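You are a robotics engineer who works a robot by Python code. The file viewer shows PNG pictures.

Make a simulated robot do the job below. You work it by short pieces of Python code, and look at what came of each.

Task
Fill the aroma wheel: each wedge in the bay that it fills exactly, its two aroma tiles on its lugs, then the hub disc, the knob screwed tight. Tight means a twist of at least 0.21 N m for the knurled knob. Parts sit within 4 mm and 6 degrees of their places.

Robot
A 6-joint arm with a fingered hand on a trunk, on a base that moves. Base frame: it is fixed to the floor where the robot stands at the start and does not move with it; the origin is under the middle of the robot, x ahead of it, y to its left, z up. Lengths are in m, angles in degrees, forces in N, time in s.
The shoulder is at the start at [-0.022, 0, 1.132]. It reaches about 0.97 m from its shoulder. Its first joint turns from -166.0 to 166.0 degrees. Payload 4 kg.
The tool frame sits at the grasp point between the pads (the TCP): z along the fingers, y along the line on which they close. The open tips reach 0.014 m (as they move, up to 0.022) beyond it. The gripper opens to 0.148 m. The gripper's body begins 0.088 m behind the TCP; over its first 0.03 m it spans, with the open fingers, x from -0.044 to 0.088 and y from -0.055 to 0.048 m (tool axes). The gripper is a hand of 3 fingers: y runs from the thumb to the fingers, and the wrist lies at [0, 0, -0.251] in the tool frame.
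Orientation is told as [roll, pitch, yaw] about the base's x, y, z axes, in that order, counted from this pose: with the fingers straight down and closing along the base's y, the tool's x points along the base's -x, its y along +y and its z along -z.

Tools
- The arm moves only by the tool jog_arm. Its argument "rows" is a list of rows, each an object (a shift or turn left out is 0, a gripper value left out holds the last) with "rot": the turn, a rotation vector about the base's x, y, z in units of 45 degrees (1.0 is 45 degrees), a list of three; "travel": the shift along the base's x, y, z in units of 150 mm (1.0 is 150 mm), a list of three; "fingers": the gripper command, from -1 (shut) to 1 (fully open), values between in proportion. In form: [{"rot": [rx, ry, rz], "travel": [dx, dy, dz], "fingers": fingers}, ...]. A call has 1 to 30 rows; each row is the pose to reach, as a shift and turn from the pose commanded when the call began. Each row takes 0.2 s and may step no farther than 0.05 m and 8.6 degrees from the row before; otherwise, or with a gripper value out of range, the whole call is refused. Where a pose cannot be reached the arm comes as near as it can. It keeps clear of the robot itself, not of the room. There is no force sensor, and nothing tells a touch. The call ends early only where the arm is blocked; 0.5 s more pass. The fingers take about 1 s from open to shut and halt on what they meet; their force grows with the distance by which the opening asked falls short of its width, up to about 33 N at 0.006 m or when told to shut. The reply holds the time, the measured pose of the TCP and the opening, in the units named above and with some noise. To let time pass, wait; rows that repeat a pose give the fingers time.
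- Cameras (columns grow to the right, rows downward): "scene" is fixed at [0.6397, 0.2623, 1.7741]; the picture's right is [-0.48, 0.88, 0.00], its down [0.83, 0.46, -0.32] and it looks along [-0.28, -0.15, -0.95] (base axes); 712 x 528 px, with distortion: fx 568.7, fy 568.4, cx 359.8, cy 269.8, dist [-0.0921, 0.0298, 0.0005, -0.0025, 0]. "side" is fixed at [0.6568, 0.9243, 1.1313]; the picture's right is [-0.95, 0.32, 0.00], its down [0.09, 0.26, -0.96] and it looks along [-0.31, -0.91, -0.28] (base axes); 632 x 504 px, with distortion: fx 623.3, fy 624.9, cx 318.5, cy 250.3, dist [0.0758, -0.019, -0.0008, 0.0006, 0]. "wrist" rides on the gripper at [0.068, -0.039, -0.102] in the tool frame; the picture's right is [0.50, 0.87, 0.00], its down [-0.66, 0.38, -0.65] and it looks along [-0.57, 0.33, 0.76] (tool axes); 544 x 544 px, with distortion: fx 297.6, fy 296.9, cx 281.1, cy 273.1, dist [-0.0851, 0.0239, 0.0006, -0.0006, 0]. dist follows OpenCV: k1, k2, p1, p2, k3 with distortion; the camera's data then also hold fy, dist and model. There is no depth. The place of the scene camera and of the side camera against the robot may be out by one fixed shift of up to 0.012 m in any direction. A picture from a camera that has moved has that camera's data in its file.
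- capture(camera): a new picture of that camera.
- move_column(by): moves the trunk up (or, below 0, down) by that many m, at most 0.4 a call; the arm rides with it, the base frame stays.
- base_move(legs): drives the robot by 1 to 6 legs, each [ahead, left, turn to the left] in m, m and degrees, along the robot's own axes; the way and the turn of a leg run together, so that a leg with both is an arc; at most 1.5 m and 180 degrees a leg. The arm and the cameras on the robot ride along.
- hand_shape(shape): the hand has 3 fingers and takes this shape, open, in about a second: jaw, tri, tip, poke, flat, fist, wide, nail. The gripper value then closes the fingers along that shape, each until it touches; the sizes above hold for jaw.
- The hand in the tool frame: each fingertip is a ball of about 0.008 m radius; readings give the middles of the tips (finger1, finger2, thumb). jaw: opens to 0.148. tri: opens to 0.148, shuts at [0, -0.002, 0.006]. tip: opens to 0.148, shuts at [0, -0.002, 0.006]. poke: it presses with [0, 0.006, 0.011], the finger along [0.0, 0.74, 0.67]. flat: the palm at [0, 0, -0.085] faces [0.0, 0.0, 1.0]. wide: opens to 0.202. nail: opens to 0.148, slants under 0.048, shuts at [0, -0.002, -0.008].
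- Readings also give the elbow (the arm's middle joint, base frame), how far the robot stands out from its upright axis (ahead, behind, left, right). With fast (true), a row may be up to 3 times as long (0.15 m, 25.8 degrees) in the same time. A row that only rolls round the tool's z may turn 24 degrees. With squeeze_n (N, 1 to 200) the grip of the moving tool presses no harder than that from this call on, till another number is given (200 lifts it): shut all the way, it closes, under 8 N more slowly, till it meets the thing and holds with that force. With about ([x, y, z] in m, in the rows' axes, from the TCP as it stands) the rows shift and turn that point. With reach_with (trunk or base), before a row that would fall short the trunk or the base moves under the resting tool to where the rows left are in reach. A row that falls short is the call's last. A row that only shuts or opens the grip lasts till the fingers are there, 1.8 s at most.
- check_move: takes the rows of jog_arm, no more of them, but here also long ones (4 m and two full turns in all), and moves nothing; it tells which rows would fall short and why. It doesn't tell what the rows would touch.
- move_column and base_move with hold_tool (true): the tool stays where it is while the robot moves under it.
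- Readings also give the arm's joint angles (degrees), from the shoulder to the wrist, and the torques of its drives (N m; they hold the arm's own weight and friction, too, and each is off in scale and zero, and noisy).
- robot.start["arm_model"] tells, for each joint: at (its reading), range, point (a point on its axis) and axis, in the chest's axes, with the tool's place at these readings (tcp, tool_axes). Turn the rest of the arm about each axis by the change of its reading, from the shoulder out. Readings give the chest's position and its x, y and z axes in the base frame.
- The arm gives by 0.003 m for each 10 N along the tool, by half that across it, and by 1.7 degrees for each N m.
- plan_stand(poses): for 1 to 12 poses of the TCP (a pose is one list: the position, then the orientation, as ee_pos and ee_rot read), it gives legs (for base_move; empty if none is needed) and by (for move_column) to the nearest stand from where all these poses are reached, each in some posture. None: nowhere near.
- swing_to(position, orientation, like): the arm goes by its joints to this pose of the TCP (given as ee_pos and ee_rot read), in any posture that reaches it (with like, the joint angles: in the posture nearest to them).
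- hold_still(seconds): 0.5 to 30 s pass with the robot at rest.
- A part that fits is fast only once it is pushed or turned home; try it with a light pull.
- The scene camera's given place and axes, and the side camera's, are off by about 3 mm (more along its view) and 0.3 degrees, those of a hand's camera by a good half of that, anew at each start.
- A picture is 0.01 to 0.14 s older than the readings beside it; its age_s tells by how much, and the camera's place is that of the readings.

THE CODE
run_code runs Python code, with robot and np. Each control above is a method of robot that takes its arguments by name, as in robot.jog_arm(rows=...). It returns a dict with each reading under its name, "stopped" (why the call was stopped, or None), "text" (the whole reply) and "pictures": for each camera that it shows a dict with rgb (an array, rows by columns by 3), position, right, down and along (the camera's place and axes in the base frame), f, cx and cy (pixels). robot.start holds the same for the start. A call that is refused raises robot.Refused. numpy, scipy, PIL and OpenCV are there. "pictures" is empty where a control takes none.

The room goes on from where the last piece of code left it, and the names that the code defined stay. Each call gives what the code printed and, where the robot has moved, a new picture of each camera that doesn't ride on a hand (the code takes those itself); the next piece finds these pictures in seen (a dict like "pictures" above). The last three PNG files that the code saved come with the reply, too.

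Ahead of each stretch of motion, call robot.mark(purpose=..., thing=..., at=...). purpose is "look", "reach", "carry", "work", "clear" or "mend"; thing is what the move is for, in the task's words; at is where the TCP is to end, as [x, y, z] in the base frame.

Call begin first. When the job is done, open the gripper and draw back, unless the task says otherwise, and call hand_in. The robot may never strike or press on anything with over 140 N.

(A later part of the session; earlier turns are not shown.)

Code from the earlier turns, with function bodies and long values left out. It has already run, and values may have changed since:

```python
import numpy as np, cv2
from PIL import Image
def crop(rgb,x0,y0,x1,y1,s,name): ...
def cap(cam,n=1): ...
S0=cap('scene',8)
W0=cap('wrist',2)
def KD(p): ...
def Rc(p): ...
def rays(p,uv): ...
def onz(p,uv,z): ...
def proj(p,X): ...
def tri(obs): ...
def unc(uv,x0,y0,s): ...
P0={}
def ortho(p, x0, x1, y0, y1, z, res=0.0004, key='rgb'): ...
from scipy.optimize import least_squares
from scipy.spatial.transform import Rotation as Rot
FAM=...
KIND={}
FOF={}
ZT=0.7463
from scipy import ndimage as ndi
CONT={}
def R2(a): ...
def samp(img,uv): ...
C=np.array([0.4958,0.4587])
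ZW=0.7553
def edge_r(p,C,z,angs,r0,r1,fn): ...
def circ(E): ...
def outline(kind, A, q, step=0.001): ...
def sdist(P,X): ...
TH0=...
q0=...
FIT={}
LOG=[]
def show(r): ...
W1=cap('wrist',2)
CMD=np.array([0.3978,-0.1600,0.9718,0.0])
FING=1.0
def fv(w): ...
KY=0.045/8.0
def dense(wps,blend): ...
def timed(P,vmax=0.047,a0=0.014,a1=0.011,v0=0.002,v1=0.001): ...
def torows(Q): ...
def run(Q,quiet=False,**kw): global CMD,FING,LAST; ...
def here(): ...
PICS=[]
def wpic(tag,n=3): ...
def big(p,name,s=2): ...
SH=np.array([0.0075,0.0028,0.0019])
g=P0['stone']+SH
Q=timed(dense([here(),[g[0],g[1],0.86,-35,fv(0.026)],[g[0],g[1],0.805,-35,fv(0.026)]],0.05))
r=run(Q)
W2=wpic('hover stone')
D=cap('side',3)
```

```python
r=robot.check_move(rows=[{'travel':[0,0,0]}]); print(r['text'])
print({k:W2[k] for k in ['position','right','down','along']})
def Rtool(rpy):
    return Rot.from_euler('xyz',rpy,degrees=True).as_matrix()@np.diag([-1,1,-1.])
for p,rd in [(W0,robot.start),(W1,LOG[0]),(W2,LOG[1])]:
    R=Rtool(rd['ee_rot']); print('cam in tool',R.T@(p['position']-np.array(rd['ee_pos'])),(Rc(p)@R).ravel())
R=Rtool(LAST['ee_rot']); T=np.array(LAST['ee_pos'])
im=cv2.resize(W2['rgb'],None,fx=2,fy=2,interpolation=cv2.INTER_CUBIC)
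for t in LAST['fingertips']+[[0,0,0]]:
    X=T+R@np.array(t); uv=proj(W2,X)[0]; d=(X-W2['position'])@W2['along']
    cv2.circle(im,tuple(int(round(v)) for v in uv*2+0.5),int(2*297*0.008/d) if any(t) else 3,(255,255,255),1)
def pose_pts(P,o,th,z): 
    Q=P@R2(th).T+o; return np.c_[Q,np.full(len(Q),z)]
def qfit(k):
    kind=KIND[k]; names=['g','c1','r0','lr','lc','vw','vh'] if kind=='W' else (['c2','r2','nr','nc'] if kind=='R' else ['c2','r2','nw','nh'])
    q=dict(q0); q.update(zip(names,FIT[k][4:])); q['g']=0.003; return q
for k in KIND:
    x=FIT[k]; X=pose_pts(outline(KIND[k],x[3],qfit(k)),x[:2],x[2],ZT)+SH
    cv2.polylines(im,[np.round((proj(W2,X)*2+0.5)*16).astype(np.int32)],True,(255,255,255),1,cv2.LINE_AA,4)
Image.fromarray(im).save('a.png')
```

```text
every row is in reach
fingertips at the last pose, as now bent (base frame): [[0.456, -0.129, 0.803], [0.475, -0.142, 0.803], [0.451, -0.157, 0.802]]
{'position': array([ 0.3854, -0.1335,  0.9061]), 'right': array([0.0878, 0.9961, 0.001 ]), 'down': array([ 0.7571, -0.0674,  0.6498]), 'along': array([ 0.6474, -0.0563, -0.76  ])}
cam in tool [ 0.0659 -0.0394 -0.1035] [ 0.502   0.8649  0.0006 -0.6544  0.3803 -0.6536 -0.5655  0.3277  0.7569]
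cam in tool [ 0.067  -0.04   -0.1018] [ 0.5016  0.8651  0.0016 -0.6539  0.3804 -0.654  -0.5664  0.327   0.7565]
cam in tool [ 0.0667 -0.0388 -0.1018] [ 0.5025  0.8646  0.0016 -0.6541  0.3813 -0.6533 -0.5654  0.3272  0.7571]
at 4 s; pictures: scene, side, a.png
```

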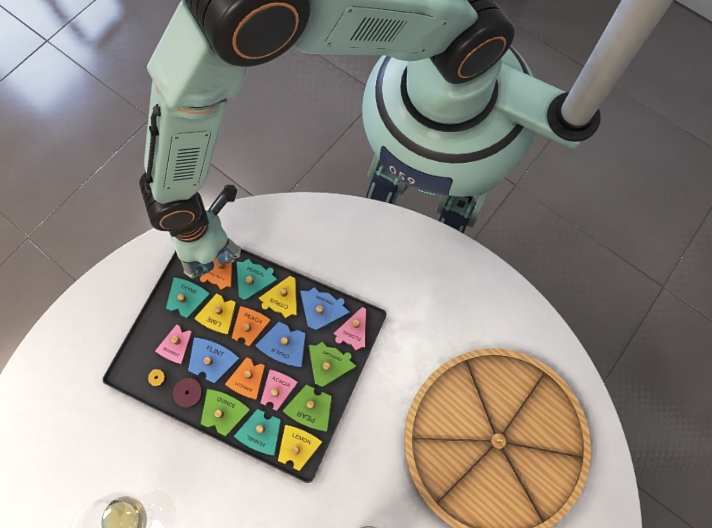

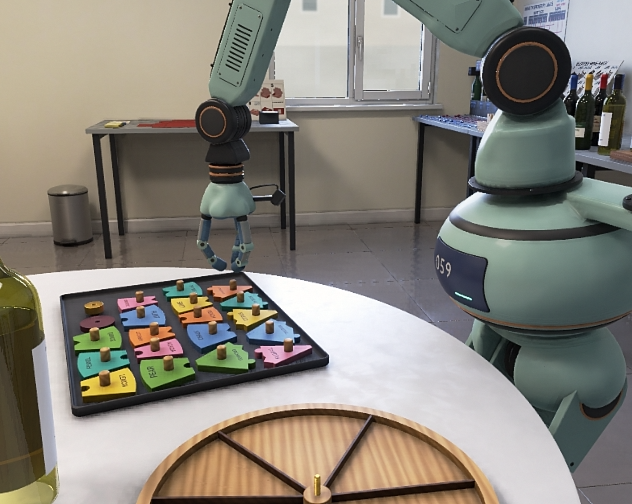

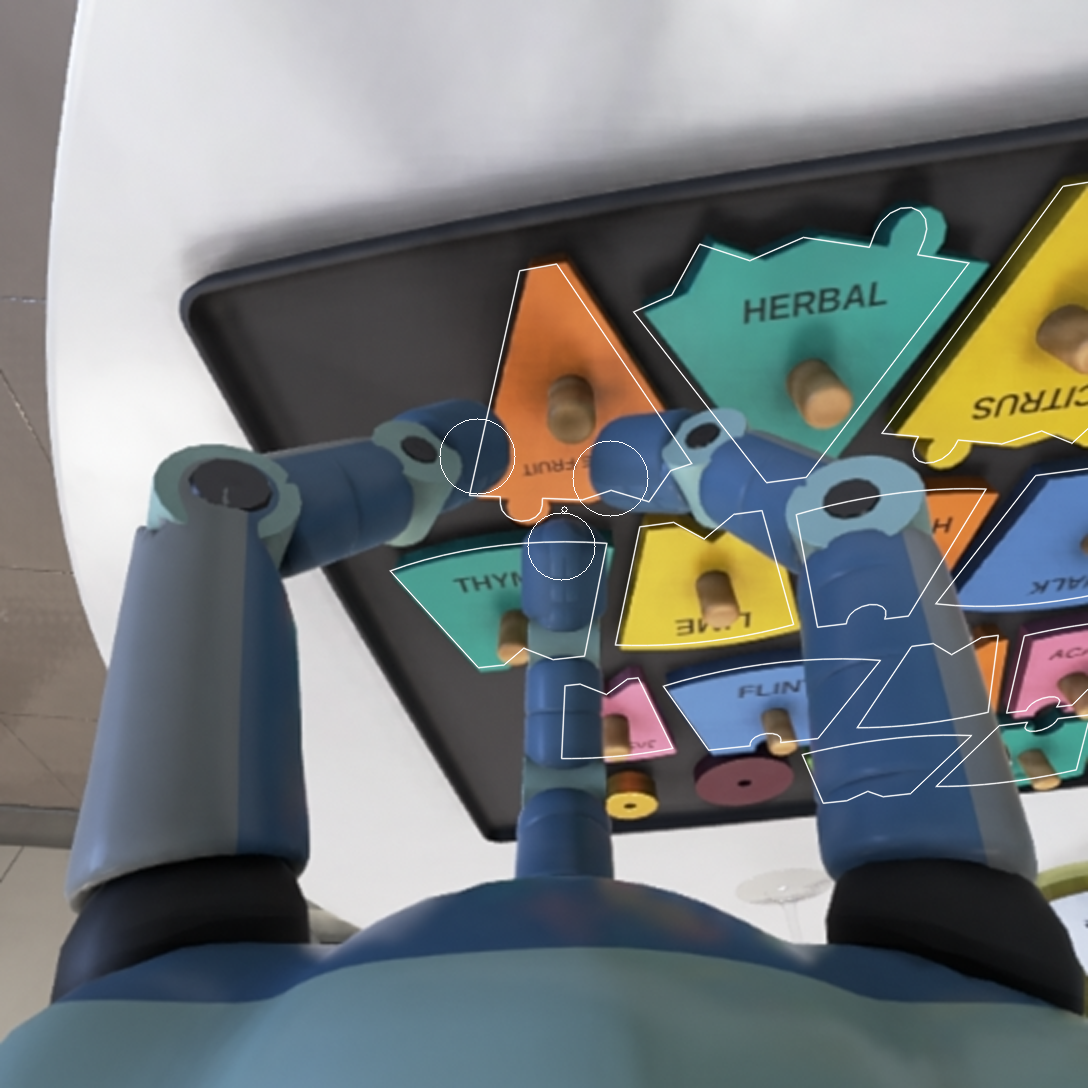

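```python
def resample(P,step=0.0015,margin=0.0012):
    # points and outward normals along a ccw polygon, away from sharp corners; returns (segment index, fraction)
    out=[]; n=len(P)
    d=np.roll(P,-1,0)-P; L=np.linalg.norm(d,axis=1); u=d/L[:,None]
    for i in range(n):
        m0=margin if u[i]@u[i-1]<0.9 else 0; m1=margin if u[i]@u[(i+1)%n]<0.9 else 0
        l=L[i]-m0-m1
        if l<=0.0003: continue
        k=max(1,int(round(l/step)))
        for s in (np.arange(k)+0.5)/k: out.append((i,(m0+s*l)/L[i]))
    out=np.array(out); return out[:,0].astype(int),out[:,1]
def atseg(P,I,F):
    d=np.roll(P,-1,0)-P; u=d/np.linalg.norm(d,axis=1,keepdims=True)
    return P[I]+d[I]*F[:,None],u[I]
def topcol(p,k,X3):
    # X3: outline in 3D; colour of the top near the outline
    c=X3.mean(0); pts=X3+(c-X3)*0.16
    v=samp(p['f32'],proj(p,pts)); v=v[~np.isnan(v).any(1)]
    if len(v)<5: return None
    ref=REFCOL[FOF[k]]; ch=lambda a:a/np.linalg.norm(a,axis=-1,keepdims=True)
    ok=(np.linalg.norm(ch(v)-ch(ref),axis=1)<0.10)&(np.linalg.norm(v,axis=1)>0.7*np.linalg.norm(ref))
    return np.median(v[ok],0) if ok.sum()>=4 else None
def find_edges(p,X3,T3,col,R=4,mask=None,sig=38):
    uv=proj(p,X3); tv=proj(p,X3+T3*0.0005)-uv; tv/=np.linalg.norm(tv,axis=1,keepdims=True)
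    nv=np.c_[-tv[:,1],tv[:,0]]   # outward for a ccw outline seen from above
    ts=np.arange(-R-3,R+3.01,0.25)
    V=sum(samp(p['f32'],uv[:,None]+ts[None,:,None]*nv[:,None]+a*tv[:,None]) for a in (-0.8,0,0.8))/3
    bad=np.isnan(V).any((1,2)); V=np.nan_to_num(V)
    w=7; ci=V[:,:-2*w]; co=V[:,2*w:]; tt=ts[w:-w]
    di=np.linalg.norm(ci-col,axis=2); do=np.linalg.norm(co-col,axis=2)
    G=np.linalg.norm(V[:,w+2:-w+2]-V[:,w-2:-w-2],axis=2)
    sc=G*np.exp(-(di/sig)**2/2)*(do>di+12); sc[:,np.abs(tt)>R]=0
    j=sc.argmax(1); t=np.zeros(len(uv)); ok=np.zeros(len(uv),bool); OUT=np.zeros((len(uv),3))
    for i in range(len(uv)):
        if bad[i] or sc[i,j[i]]<6: continue
        jj=j[i]
        while jj+1<G.shape[1]-1 and G[i,jj+1]>G[i,jj]: jj+=1
        while jj-1>0 and G[i,jj-1]>G[i,jj]: jj-=1
        a=max(jj-3,0); b=min(jj+4,G.shape[1]); ww=np.clip(G[i,a:b]-0.6*G[i,jj],0,None)
        t[i]=(ww*tt[a:b]).sum()/ww.sum(); ok[i]=abs(t[i])<R; OUT[i]=co[i,jj]
    E=uv+t[:,None]*nv
    if mask is not None:
        ok&=~mask[np.clip(np.round(E[:,1]).astype(int),0,mask.shape[0]-1),np.clip(np.round(E[:,0]).astype(int),0,mask.shape[1]-1)]
    return E,nv,ok,OUT
def pix(p,X): return np.nanmedian(samp(p['f32'],proj(p,np.array(X)+[[0.012*np.cos(a),0.012*np.sin(a),0] for a in np.arange(0,6.28,0.3)])),0)
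REFCOL={w:pix(W1,np.r_[P0[w][:2],ZT]+SH) for w in FAM}; print(REFCOL)
def polymask(polys,s=2):
    m=np.zeros((544,544),np.uint8)
    for P in polys: cv2.fillPoly(m,[(np.array(P)/s).astype(np.int32)],1)
    return m.astype(bool)
MOPEN=polymask([[(0,240),(240,245),(240,560),(300,850),(520,850),(520,670),(605,670),(615,850),(840,850),(890,520),(890,245),(1088,245),(1088,1088),(0,1088)]])
M2=polymask([[(130,440),(370,420),(460,390),(520,440),(510,490),(420,555),(300,585),(320,900),(510,900),(515,515),(615,515),(620,880),(810,880),(795,580),(700,535),(600,515),(582,460),(610,405),(745,398),(830,450),(930,455),(1045,880),(1088,1088),(0,1088),(60,880)]])
W0['mask']=MOPEN; W1['mask']=MOPEN; W2['mask']=M2
MOD={k:outline(KIND[k],FIT[k][3],qfit(k)) for k in KIND}
def tray_obs(p,tf,R,keys=None):
    obs=[]
    for k in (keys or KIND):
        x=FIT[k]; I,F=resample(MOD[k]); Q,U=atseg(MOD[k],I,F)
        X=pose_pts(Q,x[:2],x[2],ZT); T=np.c_[U@R2(x[2]).T,np.zeros(len(U))]
        col=topcol(p,k,tf(X))
        if col is None: continue
        E,nv,ok,_=find_edges(p,tf(X),T,col,R,p.get('mask'))
        obs.append((X[ok],E[ok],nv[ok]))
    return [np.concatenate(a) for a in zip(*obs)]
CT=np.array([0.55,0,ZT])
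def mk(x): 
    Rm=Rot.from_rotvec(np.r_[x[4:6] if len(x)>4 else [0,0],x[3]]).as_matrix()
    return lambda X:(X-CT)@Rm.T+CT+x[:3]
for name,p in [('W0',W0),('W1',W1),('W2',W2)]:
  for n in (4,6):
    x=np.r_[SH,np.zeros(n-3)]
    if name=='W2': x[:3]+=[0,0.002,0.001]
    for R in (6,3,2):
        X,E,nv=tray_obs(p,mk(x),R)
        r=least_squares(lambda y:((proj(p,mk(y[:-1])(X))-E)*nv).sum(1)+y[-1],np.r_[x,0],loss='soft_l1',f_scale=0.3,x_scale=np.r_[[1e-3]*n,1]); x=r.x[:-1]
    print(name,'t',x[:3]*1000,'rot',np.degrees(x[3:]),'bias',r.x[-1],'n',len(X),'mad',np.median(np.abs(r.fun)),'stone peg',mk(x)(P0['stone']))
```

```text
{'floral': array([194.9717, 116.5938, 143.0547], dtype=float32), 'stone': array([209.7256, 126.9844,  68.5742], dtype=float32), 'citrus': array([207.4844, 174.    ,  50.1172], dtype=float32), 'herbal': array([ 71.9229, 149.    , 118.6475], dtype=float32), 'orchard': array([ 98.0361, 134.1719,  54.7305], dtype=float32), 'mineral': array([ 87.0469, 121.2656, 177.1641], dtype=float32)}
W0 t [8.8977 4.0408 3.8295] rot [-0.2025] bias 0.18178929007516428 n 2438 mad 0.11642284017555378 stone peg [ 0.4633 -0.1382  0.7665]
W0 t [8.083  3.2352 4.7228] rot [-0.2407 -0.184   0.1346] bias 0.18241183373211123 n 2437 mad 0.07887486092677654 stone peg [ 0.4624 -0.1389  0.768 ]
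W1 t [7.2475 3.8841 4.2498] rot [-0.2356] bias 0.15874111084438275 n 2665 mad 0.12786630932782367 stone peg [ 0.4616 -0.1383  0.7669]
W1 t [6.9306 3.6424 4.7544] rot [-0.287  -0.2147  0.0711] bias 0.15692033228336852 n 2666 mad 0.09403017451698148 stone peg [ 0.4612 -0.1384  0.768 ]
W2 t [7.1048 4.8282 5.3927] rot [-0.2804] bias 0.06802151564240326 n 889 mad 0.2009667427134541 stone peg [ 0.4613 -0.1373  0.768 ]
W2 t [6.885  4.7651 5.5176] rot [-0.2552 -0.0285  0.26  ] bias 0.09629744563648653 n 887 mad 0.12244871195102447 stone peg [ 0.4612 -0.1374  0.7686]
at 4 s; pictures: none, as the robot has not moved
```

```python
Q=timed(dense([here(),[0.4617,-0.1374,0.785,-35,fv(0.042)]],0.05)); Q[:,4]=fv(0.042)
r=run(Q); print(r['fingertips'])
W3=wpic('hover2 stone'); 
def drawtips(p,im,s=2,rad=0.008):
    R=Rtool(p['read']['ee_rot']); T=p['position']-R@CAMT
    for t in p['read']['fingertips']+[[0,0,0]]:
        X=T+R@np.array(t); uv=proj(p,X)[0]; d=(X-p['position'])@p['along']
        cv2.circle(im,tuple(int(round(v)) for v in (uv+0.5)*s-0.5),int(s*297*rad/d) if any(t) else 3,(255,255,255),1)
CAMT=np.array([0.0666,-0.0394,-0.1023])
im=cv2.resize(W3['rgb'],None,fx=2,fy=2,interpolation=cv2.INTER_CUBIC); drawtips(W3,im); Image.fromarray(im).save('a.png')
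D=cap('side',3); crop(D['rgb'],180,220,280,320,10,'b.png')
R=Rtool(r['ee_rot']); print('cam in tool',R.T@(W3['position']-np.array(r['ee_pos'])))
print(robot.check_move(rows=[{'travel':[0,0,0]}])['text'])
```

```text
rows 3 t 5.4 cmd [  0.4617  -0.1374   0.785  -35.    ] err mm [-0.1 -1.7 -0.4] rot [0.0, 0.3, -35.2] w 0.0405 stop None
[[0.0256, 0.0141, 0.0059], [-0.0249, 0.0146, 0.0059], [0.0005, -0.0284, 0.0064]]
cam in tool [ 0.0682 -0.0378 -0.1018]
every row is in reach
fingertips at the last pose, as now bent (base frame): [[0.449, -0.112, 0.779], [0.49, -0.141, 0.779], [0.445, -0.162, 0.779]]
at 5 s; pictures: scene, side, a.png, b.png
```

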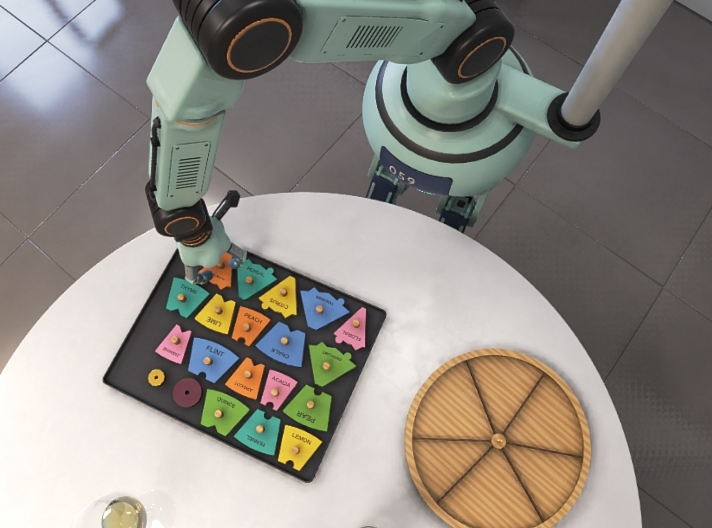

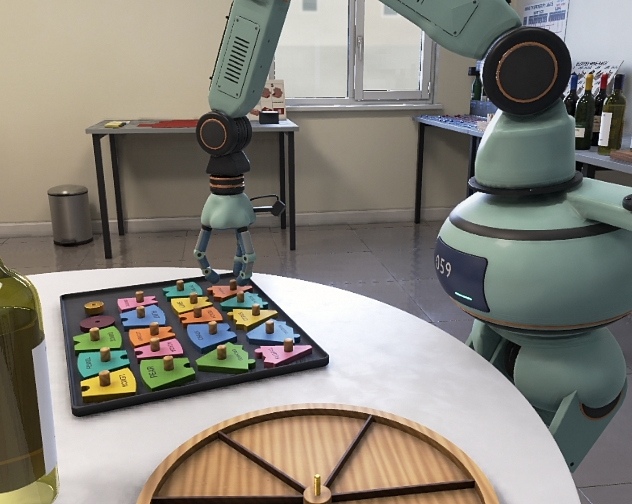

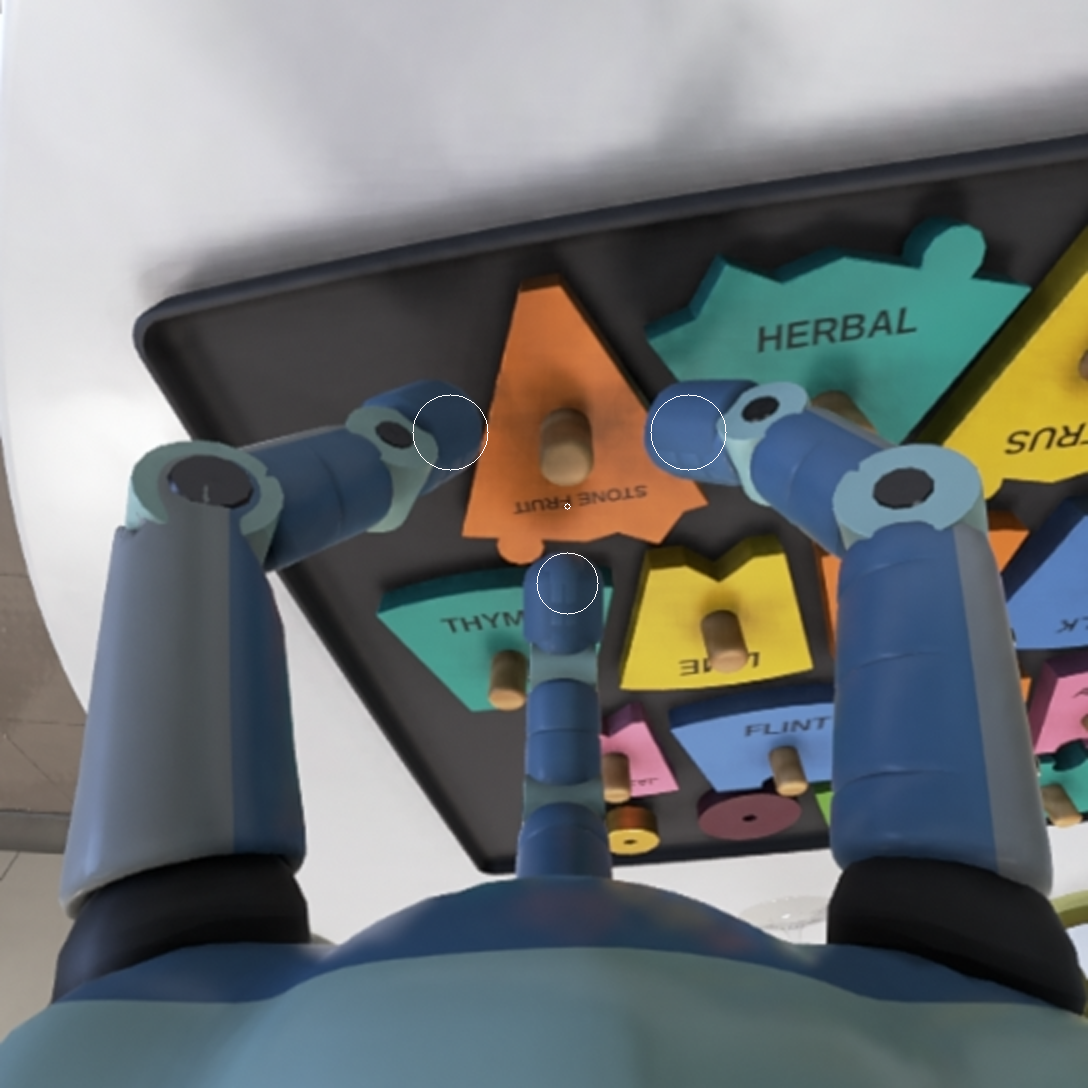

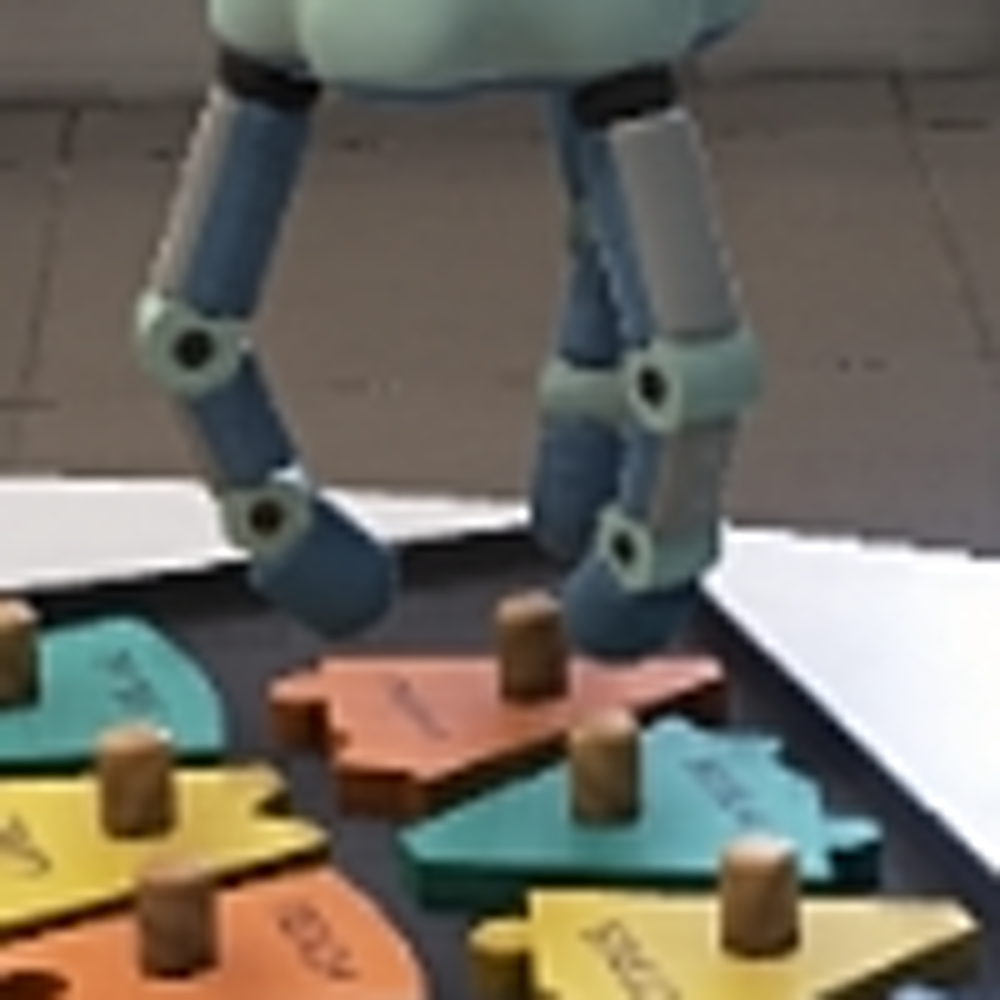

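```python
Q=timed(dense([here(),[0.4617,-0.1372,0.7692,-35,fv(0.042)]],0.05))
Q=np.r_[Q,[np.r_[Q[-1,:4],-1]]]
r=run(Q,squeeze_n=12); print(r['fingertips'])
W4=wpic('grip stone'); 
im=cv2.resize(W4['rgb'],None,fx=2,fy=2,interpolation=cv2.INTER_CUBIC); drawtips(W4,im); Image.fromarray(im).save('a.png')
D=cap('side',3); crop(D['rgb'],180,220,280,320,10,'b.png')
R=Rtool(r['ee_rot']); print('cam in tool',R.T@(W4['position']-np.array(r['ee_pos'])), 'tcp from cam',W4['position']-R@CAMT)
```

```text
rows 3 t 7.9 cmd [  0.4617  -0.1372   0.7692 -35.    ] err mm [-0.3 -2.1 -0.3] rot [-0.1, 0.2, -34.9] w 0.0073 stop None
[[0.0097, 0.0059, 0.0057], [-0.0093, 0.006, 0.0061], [0.0004, -0.0125, 0.0058]]
cam in tool [ 0.0666 -0.038  -0.1027] tcp from cam [ 0.4622 -0.1381  0.7693]
at 8 s; pictures: scene, side, a.png, b.png
```

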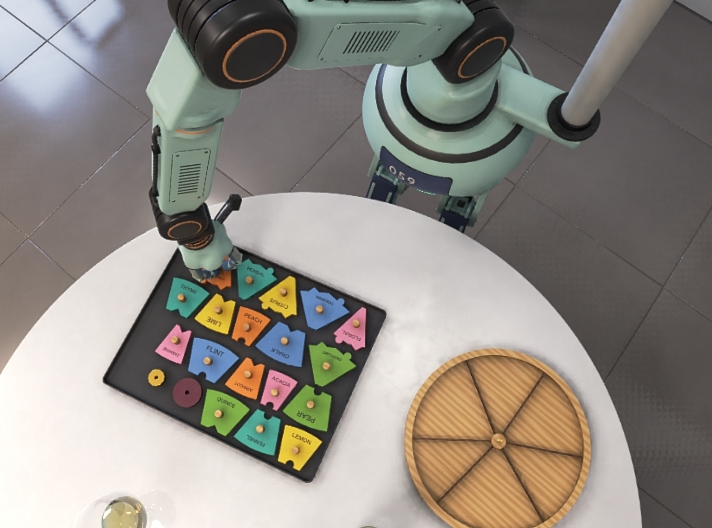

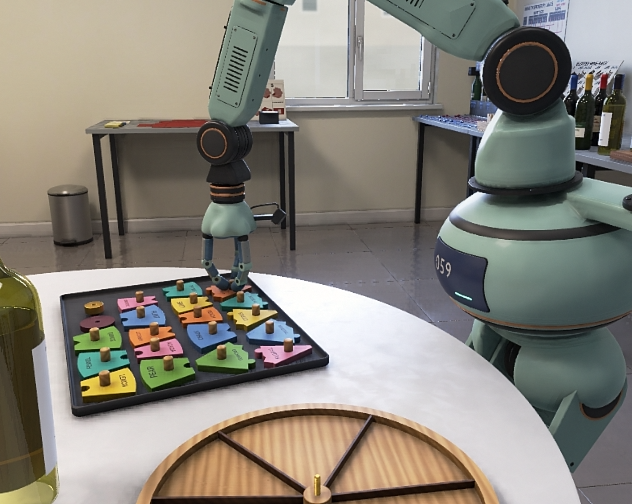

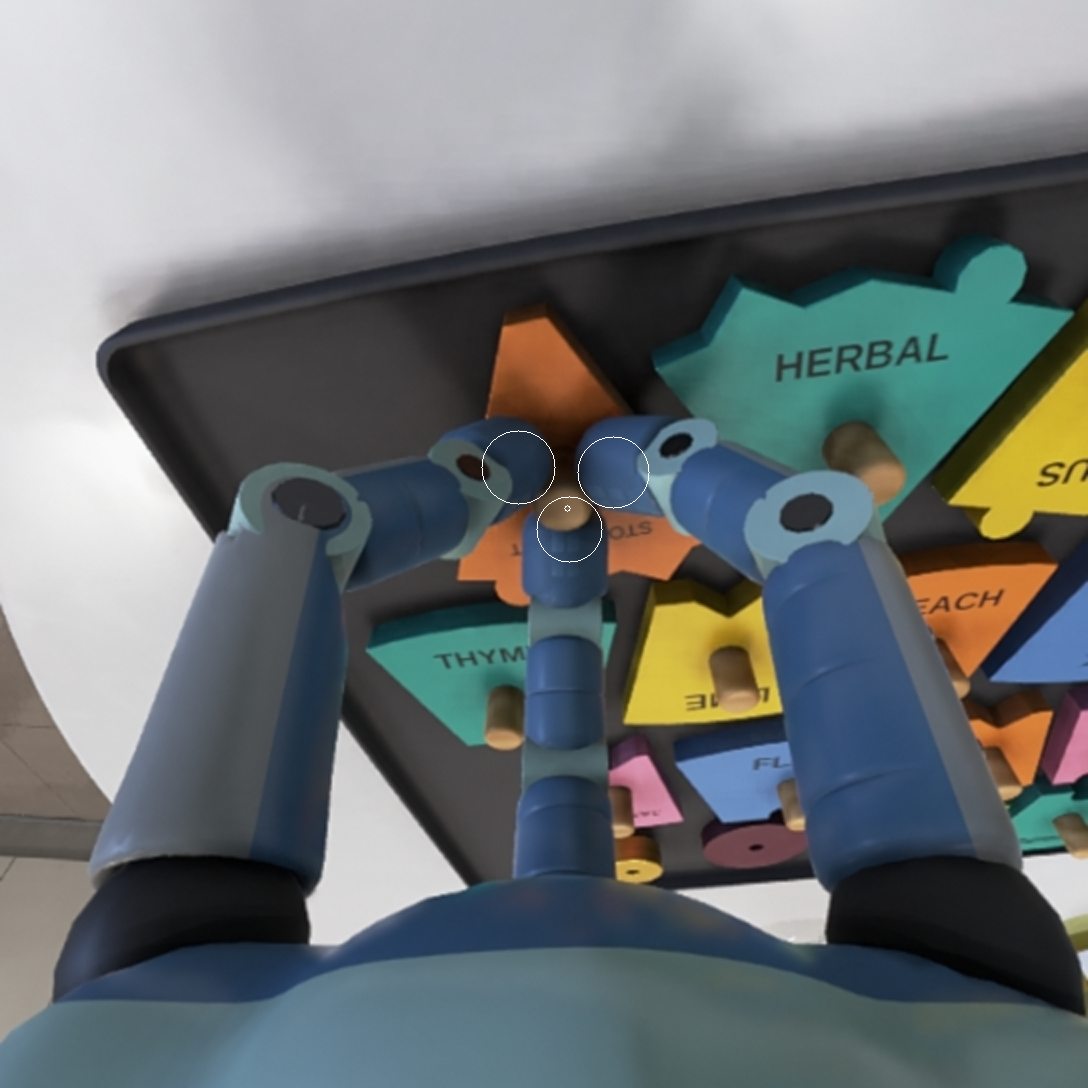

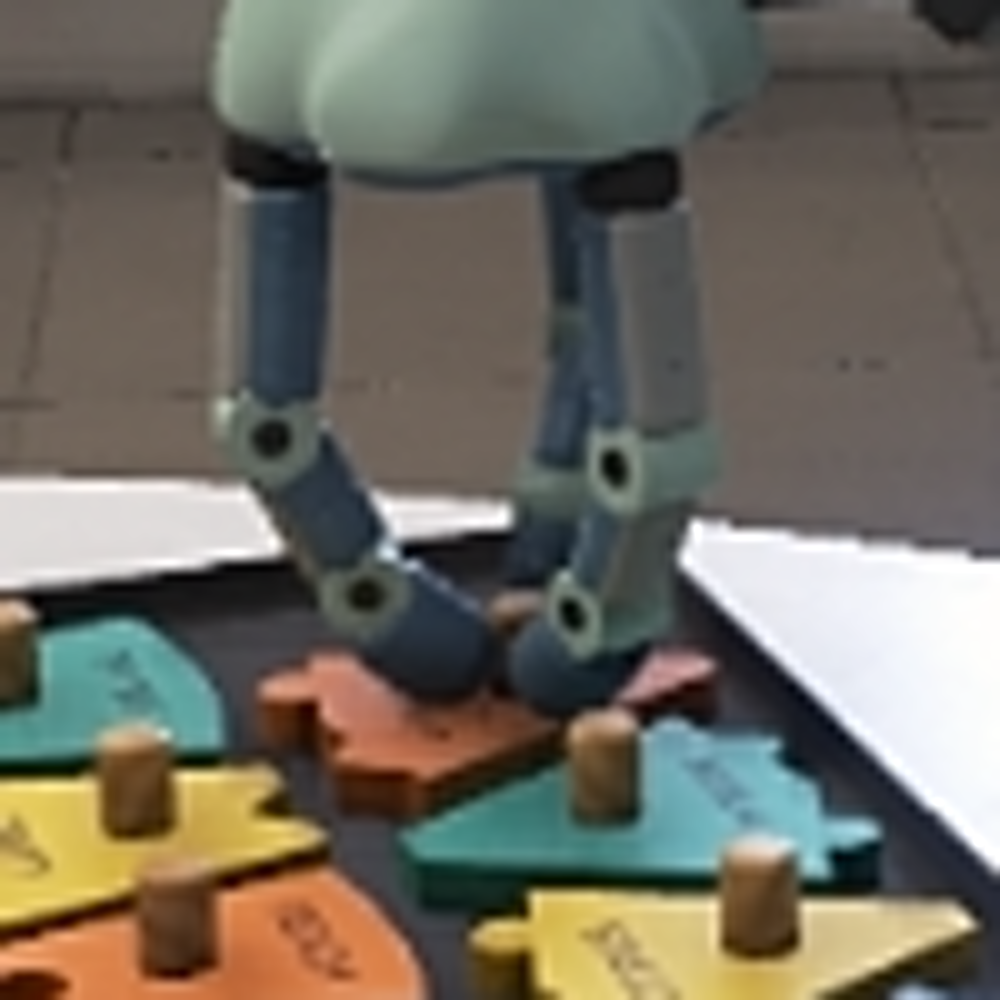

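```python
M3=polymask([[(120,440),(340,410),(430,370),(495,400),(497,460),(395,545),(285,580),(315,900),(510,900),(515,548),(615,548),(620,880),(825,880),(825,560),(740,515),(680,498),(635,440),(665,372),(790,372),(890,435),(990,450),(1062,880),(1088,1088),(0,1088),(50,880)]])
MG=polymask([[(225,470),(420,440),(480,408),(540,412),(565,430),(600,408),(720,410),(790,460),(880,470),(900,560),(1035,860),(1088,1088),(0,1088),(80,870)][:9]+[(900,560),(1035,860),(1088,1088),(815,1088),(805,860),(755,595),(655,535),(615,522),(618,880),(508,880),(515,525),(470,568),(355,600),(330,890),(330,1088),(0,1088),(80,870)]])|(np.arange(544)[:,None]>430)
W3['mask']=M3; W4['mask']=MG
SP=dict(g=0.002,R1=0.087,r0=0.0142,lr=0.0063,lc=0.0032,vw=0.010,vh=0.0088,R2=0.0885,r2=0.1495,gt=0.002,g2=0.0008,nr=0.008,nc=0.0025,nw=0.0107,nh=0.0095)
AF={'floral':44.5,'stone':51.0,'citrus':56.8,'herbal':62.9,'orchard':69.0,'mineral':75.0}
def model(k,sp=None,af=None):
    sp=sp or SP; af=af or AF; A=np.radians(af[FOF[k]]); q=dict(sp); q['c1']=sp['R1']*np.cos(A/4); q['c2']=sp['R2']*np.cos(A/4)
    return outline(KIND[k],A,q)
# initial poses in the base frame
tf0=mk(np.array([0.0070,0.0045,0.0053,np.radians(-0.26)]))
POSE={}
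for k in KIND:
    x=FIT[k]; X=CONT[k][::6]; P=model(k)
    r=least_squares(lambda y:sdist(P,(X-y[:2])@R2(y[2]))-0.0003,x[:3],loss='soft_l1',f_scale=0.0003,x_scale=[.001,.001,.01])
    POSE[k]=np.r_[tf0(np.r_[r.x[:2],ZT])[:2],r.x[2]+np.radians(-0.26)]
ZTR=ZT+0.0053
def campose(p,d):
    # camera with a small correction: d[:3] shift (base), d[3:6] rotation vector (base)
    q=dict(p); R=Rc(p)@Rot.from_rotvec(d[3:6]).as_matrix().T
    q['position']=np.array(p['position'])+d[:3]; q['right'],q['down'],q['along']=R; return q
def fitcam(p,d,keys,Rs=(4,2),mask=None):
    for R in Rs:
        q=campose(p,d); ob=[]
        for k in keys:
            P=model(k); I,F=resample(P); Q,U=atseg(P,I,F); x=POSE[k]
            X=pose_pts(Q,x[:2],x[2],ZTR); T=np.c_[U@R2(x[2]).T,np.zeros(len(U))]
            col=topcol(q,k,X)
            if col is None: continue
            E,nv,ok,_=find_edges(q,X,T,col,R,p.get('mask')); ob.append((k,I[ok],F[ok],E[ok],nv[ok],X[ok]))
        X=np.concatenate([o[5] for o in ob]); E=np.concatenate([o[3] for o in ob]); nv=np.concatenate([o[4] for o in ob])
        r=least_squares(lambda y:((proj(campose(p,y),X)-E)*nv).sum(1),d,loss='soft_l1',f_scale=0.3,x_scale=1e-3); d=r.x
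    return d,ob,np.median(np.abs(r.fun))
WREF=dict(REFCOL); SREF={w:pix(S0,np.r_[P0[w][:2],ZT]) for w in FAM}
VIEWS=[]
REFCOL=SREF; d,ob,m=fitcam(S0,np.array([0.0082,0.004,0.0053,0,0,np.radians(-0.26)]),list(KIND),(2,2)); VIEWS.append([S0,d,ob]); print('S0',d[:3]*1000,np.degrees(d[3:]),m)
REFCOL=WREF
for nm,p in [('W0',W0),('W1',W1),('W2',W2),('W3',W3),('W4',W4)]:
    d,ob,m=fitcam(p,np.zeros(6),[k for k in KIND if not(nm=='W4' and k=='stone')]); VIEWS.append([p,d,ob]); print(nm,d[:3]*1000,np.degrees(d[3:]),m,sum(len(o[1]) for o in ob))
from scipy.sparse import lil_matrix
def bundle(VIEWS,free):
    ks=list(KIND); fam=list(FAM); nV=len(VIEWS)
    x0=np.r_[[SP[n] for n in free],[AF[f]*1e-3 for f in fam],np.concatenate([POSE[k]*[1,1,0.05] for k in ks]),ZTR,np.concatenate([v[1] for v in VIEWS]),0,0]
    def un(x):
        sp=dict(SP); sp.update(zip(free,x)); i=len(free); af=dict(zip(fam,x[i:i+6]*1e3)); i+=6
        po={k:x[i+3*j:i+3*j+3]/[1,1,0.05] for j,k in enumerate(ks)}; i+=3*len(ks); z=x[i]; i+=1
        return sp,af,po,z,x[i:i+6*nV].reshape(-1,6),x[-2:]*1e3
    def f(x):
        sp,af,po,z,ds,b=un(x); M={k:model(k,sp,af) for k in ks}; out=[]
        for vi,((p,_,ob),d) in enumerate(zip(VIEWS,ds)):
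            X=np.concatenate([pose_pts(atseg(M[o[0]],o[1],o[2])[0],po[o[0]][:2],po[o[0]][2],z) for o in ob])
            E=np.concatenate([o[3] for o in ob]); nv=np.concatenate([o[4] for o in ob])
            out.append((((proj(campose(p,d),X)-E)*nv).sum(1)+b[0 if vi==0 else 1])*0.5)
        w=ds[1:]; m=w.mean(0)
        out+= [((w-m)[:,:3]/0.001).ravel()*0.4,((w-m)[:,3:]/0.002).ravel()*0.4,m[:3]/0.001,m[3:]/0.003*0.1,[(sum(af.values())-360)*2]]
        return np.concatenate(out)
    r=least_squares(f,x0,loss='soft_l1',f_scale=0.15,x_scale=1e-3,max_nfev=15)
    return un(r.x),r
(sp,af,po,z,ds,b),r=bundle(VIEWS,list(SP))
print({k:round(v*1000,2) for k,v in sp.items()}); print({k:round(v,2) for k,v in af.items()},z,b); print(np.c_[ds[:,:3]*1000,np.degrees(ds[:,3:])]); print(np.median(np.abs(r.fun))*2)
print({k:round(np.degrees(v[2]),2) for k,v in po.items()})
```

```text
S0 [8.5241 5.7701 2.7614] [-0.1219  0.0261 -0.2582] 0.23421809216665715
W0 [-0.4383  0.5493 -1.9003] [ 0.2331 -0.0677  0.0367] 0.30775014065655404 2405
W1 [ 0.7041 -0.5519 -1.2986] [ 0.2762 -0.0249  0.0701] 0.3194398267355268 2626
W2 [ 0.0502 -0.387  -1.1738] [ 0.0953 -0.1812  0.0566] 0.3581498152924509 873
W3 [ 1.2322 -1.7672 -1.4958] [ 0.1976 -0.0273  0.1349] 0.3486694474053272 745
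W4 [-0.2807  0.3764 -1.6792] [ 0.0568 -0.1959  0.015 ] 0.3433096114767856 724
{'g': np.float64(2.12), 'R1': np.float64(87.53), 'r0': np.float64(14.38), 'lr': np.float64(6.64), 'lc': np.float64(3.27), 'vw': np.float64(9.95), 'vh': np.float64(8.92), 'R2': np.float64(88.6), 'r2': np.float64(149.5), 'gt': np.float64(2.21), 'g2': np.float64(0.45), 'nr': np.float64(7.51), 'nc': np.float64(2.16), 'nw': np.float64(10.42), 'nh': np.float64(9.14)}
{'floral': np.float64(45.1), 'stone': np.float64(51.09), 'citrus': np.float64(57.06), 'herbal': np.float64(63.08), 'orchard': np.float64(69.04), 'mineral': np.float64(75.08)} 0.7516548262360833 [0.1527 0.2377]
[[ 8.434   5.7247  2.9724 -0.1184  0.0239 -0.2487]
 [-0.6615  0.3901 -1.7535  0.2287 -0.0839  0.0407]
 [ 0.6235 -0.5618 -1.1507  0.2667 -0.036   0.0754]
 [ 0.177  -0.4086 -1.3482  0.0872 -0.2058  0.0487]
 [ 1.3083 -1.5424 -1.5603  0.1481 -0.0394  0.0934]
 [-0.0841  0.1923 -1.68    0.0857 -0.1787  0.0386]]
0.06545178622749781
{'floral': np.float64(4.26), 'acacia': np.float64(184.42), 'jasmine': np.float64(4.45), 'stone': np.float64(4.55), 'peach': np.float64(184.4), 'apricot': np.float64(4.45), 'citrus': np.float64(4.48), 'lemon': np.float64(184.46), 'lime': np.float64(4.48), 'herbal': np.float64(184.47), 'fennel': np.float64(4.37), 'thyme': np.float64(184.45), 'orchard': np.float64(184.46), 'pear': np.float64(4.46), 'quince': np.float64(184.49), 'mineral': np.float64(184.58), 'flint': np.float64(184.46), 'chalk': np.float64(4.41)}
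at 8 s; pictures: none, as the robot has not moved
```

```python
AF={'floral':45.,'stone':51.,'citrus':57.,'herbal':63.,'orchard':69.,'mineral':75.}
SP={k:float(v) for k,v in sp.items()}; POSE=po; ZTR=float(z); EB=0.22
for v,d in zip(VIEWS,ds): v[1]=d; v[0]['d']=d
def pose6(y):
    # y: x,y,z of the piece frame's peg point, yaw, tilt about base x, tilt about base y
    return Rot.from_rotvec([y[4],y[5],0]).as_matrix()@Rot.from_rotvec([0,0,y[3]]).as_matrix()
RP={'W':0.0493,'R':0.1135,'V':0.1135}
def place3(k,Q,y): return np.c_[Q-[RP[KIND[k]],0],np.zeros(len(Q))]@pose6(y).T+y[:3]
def fitpiece(q,k,y,Rs=(6,3,2),mask=None,prior=None,sig=38,col=None):
    P=model(k); I,F=resample(P,0.001); Q,U=atseg(P,I,F); y=np.array(y,float); y0=y.copy()
    prior=np.array(prior if prior is not None else [1,1,1,1,1,1.])
    for R in Rs:
        X=place3(k,Q,y); T=np.c_[U,np.zeros(len(U))]@pose6(y).T
        c=topcol(q,k,X) if col is None else col
        if c is None: return None
        E,nv,ok,_=find_edges(q,X,T,c,R,mask,sig)
        r=least_squares(lambda y:np.r_[(((proj(q,place3(k,Q[ok],y))-E[ok])*nv[ok]).sum(1)+EB),(y-y0)/prior*0.3],y,loss='cauchy' if R<=3 else 'soft_l1',f_scale=0.35,x_scale=[1e-3]*3+[0.02]*3); y=r.x
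    res=r.fun[:-6]; J=r.jac; cov=np.linalg.inv(J.T@J)*0.4**2
    return dict(y=y,n=int(ok.sum()),inl=int((np.abs(res)<0.6).sum()),mad=float(np.median(np.abs(res))),sd=np.sqrt(np.diag(cov)),E=E[ok],res=res)
def drawp(im,q,X,s=2,c=(255,255,255),closed=True,off=(0,0)):
    cv2.polylines(im,[np.round(((proj(q,X)-off+0.5)*s-0.5)*16).astype(np.int32)],closed,c,1,cv2.LINE_AA,4)
def fmt(y): return 'xyz %s yaw %.2f tilt %s'%(np.round(y[:3]*1000,2),np.degrees(y[3]),np.round(np.degrees(y[4:6]),2))
def y_tray(k):
    x=POSE[k]; return np.r_[x[:2]+R2(x[2])@[RP[KIND[k]],0],ZTR,x[2],0,0]
for nm,p in [('W2',W2),('W3',W3),('W4',W4)]:
    q=campose(p,p['d']); f=fitpiece(q,'stone',y_tray('stone'),mask=p['mask'])
    print(nm,'cam',q['position'],'given',p['position'],'cmd',p['cmd']); print('   ',fmt(f['y']),f['n'],f['inl'],f['mad'],f['sd'][:3]*1000,np.degrees(f['sd'][3:]))
    Rt=Rtool([0,0,p['cmd'][3]]); print('    cam in cmd tool',Rt.T@(q['position']-p['cmd'][:3]),(Rc(q)@Rt).ravel())
s=4; im=cv2.resize(W4['rgb'][120:340,170:410],None,fx=s,fy=s,interpolation=cv2.INTER_CUBIC)
drawp(im,q,place3('stone',model('stone'),f['y']),s,off=(170,120))
for e in f['E']: cv2.circle(im,tuple(np.round((e-(170,120)+0.5)*s-0.5).astype(int).tolist()),1,(255,0,0),-1)
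for h in (0,0.0175): drawp(im,q,np.array([f['y'][:3]+[0.0065*np.cos(a),0.0065*np.sin(a),h] for a in np.arange(0,6.3,0.2)]),s,off=(170,120))
Image.fromarray(im).save('a.png')
q=campose(W3,W3['d']); im=cv2.resize(W3['rgb'][100:380,210:530],None,fx=s,fy=s,interpolation=cv2.INTER_CUBIC)
for k in ['stone','herbal','lime','thyme','flint']:
    y=y_tray(k); drawp(im,q,place3(k,model(k),y),s,off=(210,100)); drawp(im,q,place3(k,model(k),y)-[0,0,0.01],s,c=(255,0,0),off=(210,100))
    for h in (0,0.0175): drawp(im,q,np.array([y[:3]+[0.0065*np.cos(a),0.0065*np.sin(a),h] for a in np.arange(0,6.3,0.2)]),s,off=(210,100))
Image.fromarray(im).save('b.png')
```

```text
W2 cam [ 0.3856 -0.1339  0.9048] given [ 0.3854 -0.1335  0.9061] cmd [  0.4624  -0.1398   0.805  -35.    ]
    xyz [ 460.35 -138.06  752.74] yaw 4.46 tilt [0.16 0.74] 118 117 0.07857120198129207 [0.2371 0.0531 0.7369] [0.1034 0.8368 0.5796]
    cam in cmd tool [ 0.0663 -0.0393 -0.0998] [ 0.5002  0.8659 -0.0028 -0.6571  0.3774 -0.6525 -0.5639  0.3282  0.7578]
W3 cam [ 0.3858 -0.1325  0.8852] given [ 0.3845 -0.131   0.8868] cmd [  0.4617  -0.1374   0.785  -35.    ]
    xyz [ 460.5  -138.05  752.3 ] yaw 4.52 tilt [-0.    0.52] 156 156 0.0793773384064598 [0.1414 0.0369 0.3683] [0.0582 0.1567 0.3368]
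    cam in cmd tool [ 0.065  -0.0396 -0.1002] [ 0.5004  0.8658 -0.0032 -0.6569  0.3773 -0.6528 -0.564   0.3287  0.7575]
W4 cam [ 0.3853 -0.1322  0.8702] given [ 0.3854 -0.1324  0.8719] cmd [  0.4617  -0.1372   0.7692 -35.    ]
    xyz [ 461.59 -139.14  752.61] yaw 6.84 tilt [-0.41  0.36] 76 76 0.07302689571525803 [0.2268 0.0548 0.4758] [0.0931 0.1734 0.414 ]
    cam in cmd tool [ 0.0654 -0.0397 -0.101 ] [ 0.4997  0.8662 -0.0022 -0.6562  0.3768 -0.6538 -0.5655  0.3282  0.7567]
at 8 s; pictures: a.png, b.png
```

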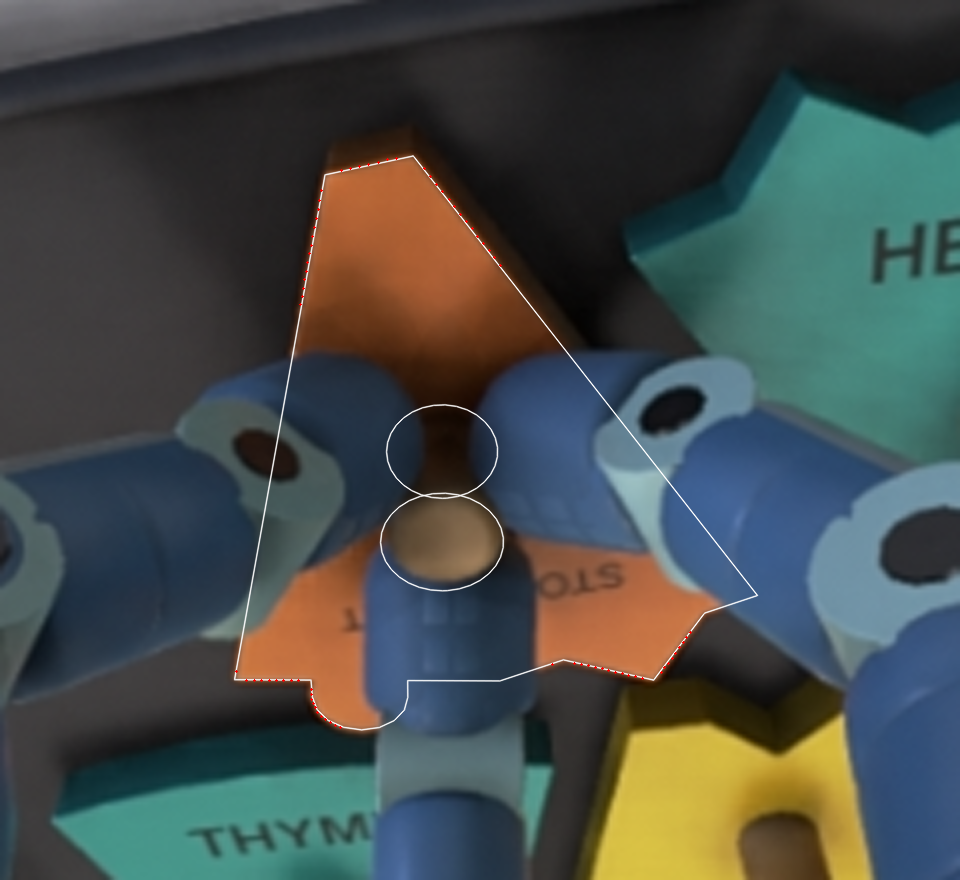

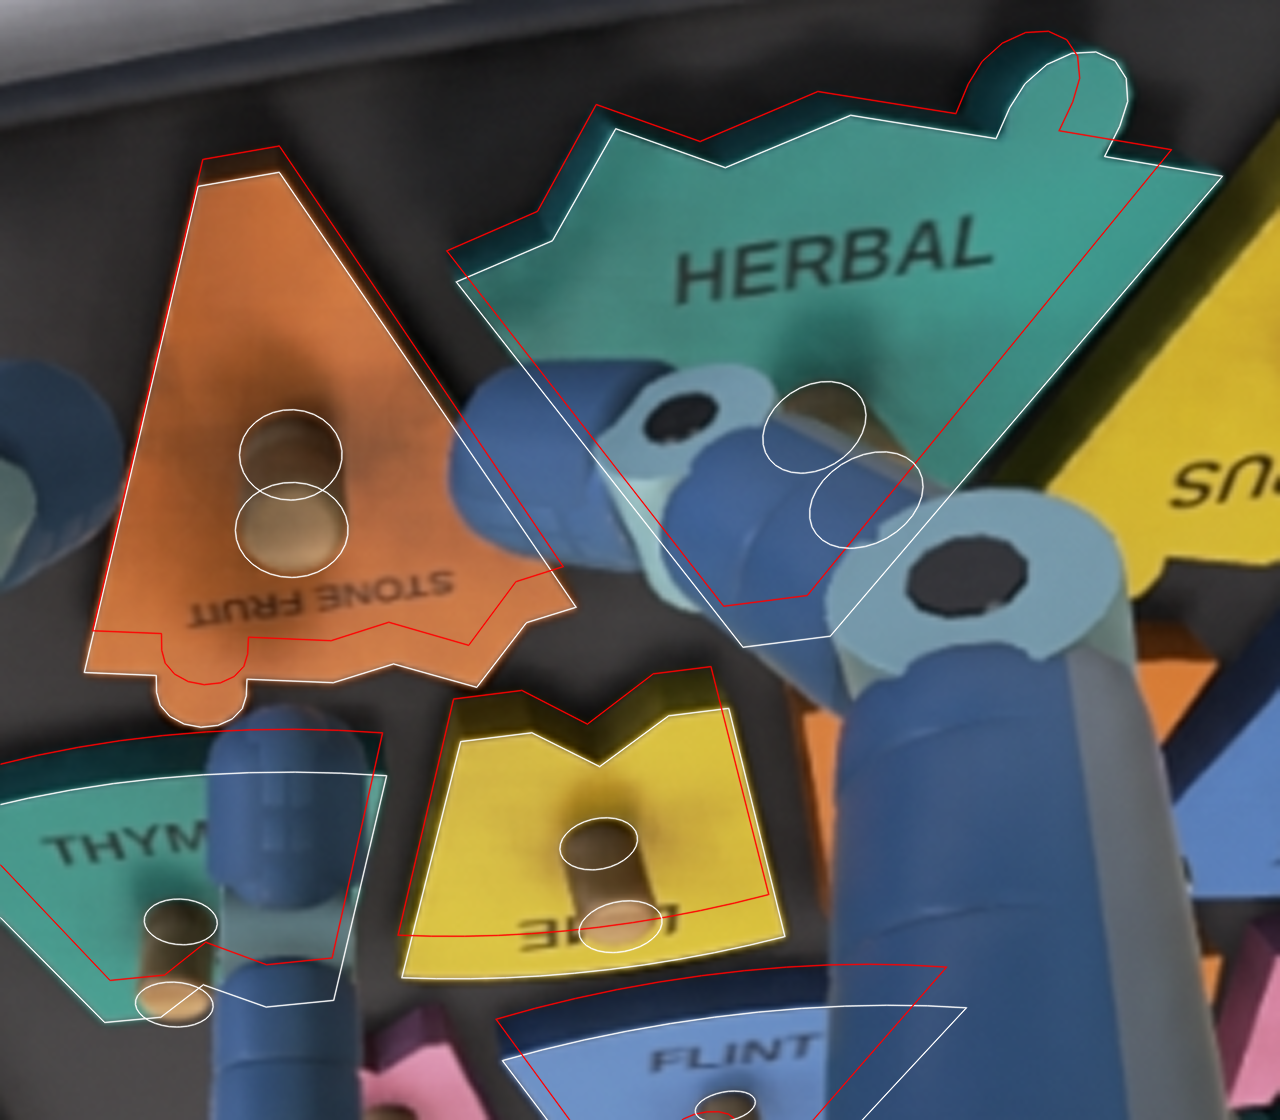

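```python
WC=np.array([0.5051,0.4631]); PHI0=56.1
BAY={'stone':25.5,'herbal':51+31.5,'citrus':114+28.5,'orchard':171+34.5,'floral':240+22.5,'mineral':285+37.5}
def tang(k):
    a=PHI0+BAY[FOF[k]]; A=AF[FOF[k]]
    return a+{'W':0,'R':-A/4,'V':A/4}[KIND[k]]
def tpos(k,dr=0): a=np.radians(tang(k)); return WC+(RP[KIND[k]]+dr)*np.array([np.cos(a),np.sin(a)])
t=tpos('stone',0.002); psi=tang('stone')-41.84; print(t,psi)
h=here()
Q=timed(dense([h,np.r_[h[:2],0.832,h[3:]],[t[0],t[1],0.832,psi,-1],[t[0],t[1],0.797,psi,-1]],[(0.033,0.07),(0.05,0.03)]))
print(Q[:,:4]); print(robot.check_move(rows=torows(Q))['text'])
robot.mark(purpose='carry',thing='stone fruit wedge',at=[float(t[0]),float(t[1]),0.778])
r=run(Q); print(r['fingertips'],r['joint angles'],r['chest position'])
W5=wpic('hover place stone'); big(W5,'a.png')
D=cap('side',3); crop(D['rgb'],200,384,440,504,5,'b.png')
```

```text
[0.5126 0.5138] 39.75999999999999
[[  0.4617  -0.1372   0.7779 -35.    ]
 [  0.4617  -0.1372   0.7996 -34.9994]
 [  0.463   -0.1201   0.825  -33.035 ]
 [  0.4661  -0.0806   0.832  -28.4994]
 [  0.4697  -0.0353   0.832  -23.2972]
 [  0.4732   0.01     0.832  -18.0949]
 [  0.4767   0.0553   0.832  -12.8927]
 [  0.4803   0.1006   0.832   -7.6904]
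 [  0.4838   0.1459   0.832   -2.4882]
 [  0.4874   0.1912   0.832    2.714 ]
 [  0.4909   0.2365   0.832    7.9163]
 [  0.4945   0.2818   0.832   13.1185]
 [  0.498    0.3271   0.832   18.3208]
 [  0.5015   0.3724   0.832   23.523 ]
 [  0.5051   0.4177   0.832   28.7178]
 [  0.5082   0.4576   0.832   33.3039]
 [  0.5106   0.4889   0.8304  36.892 ]
 [  0.5122   0.509    0.819   39.1992]
 [  0.5126   0.5138   0.8036  39.7566]
 [  0.5126   0.5138   0.797   39.76  ]]
every row is in reach
fingertips at the last pose, as now bent (base frame): [[0.501, 0.511, 0.791], [0.515, 0.523, 0.791], [0.52, 0.504, 0.791]]
rows 20 t 12.4 cmd [ 0.5126  0.5138  0.797  39.76  ] err mm [ 0.  -1.3 -1.3] rot [0.3, -0.1, 39.9] w 0.0075 stop None
[[0.0103, 0.005, 0.0062], [-0.0093, 0.006, 0.0061], [0.0004, -0.0125, 0.0058]] [-41.3, 55.8, 0.0, 77.0, -6.8, 42.0, -83.6] [0.0329, 0.109, 1.1357]
at 12 s; pictures: scene, side, a.png, b.png
```

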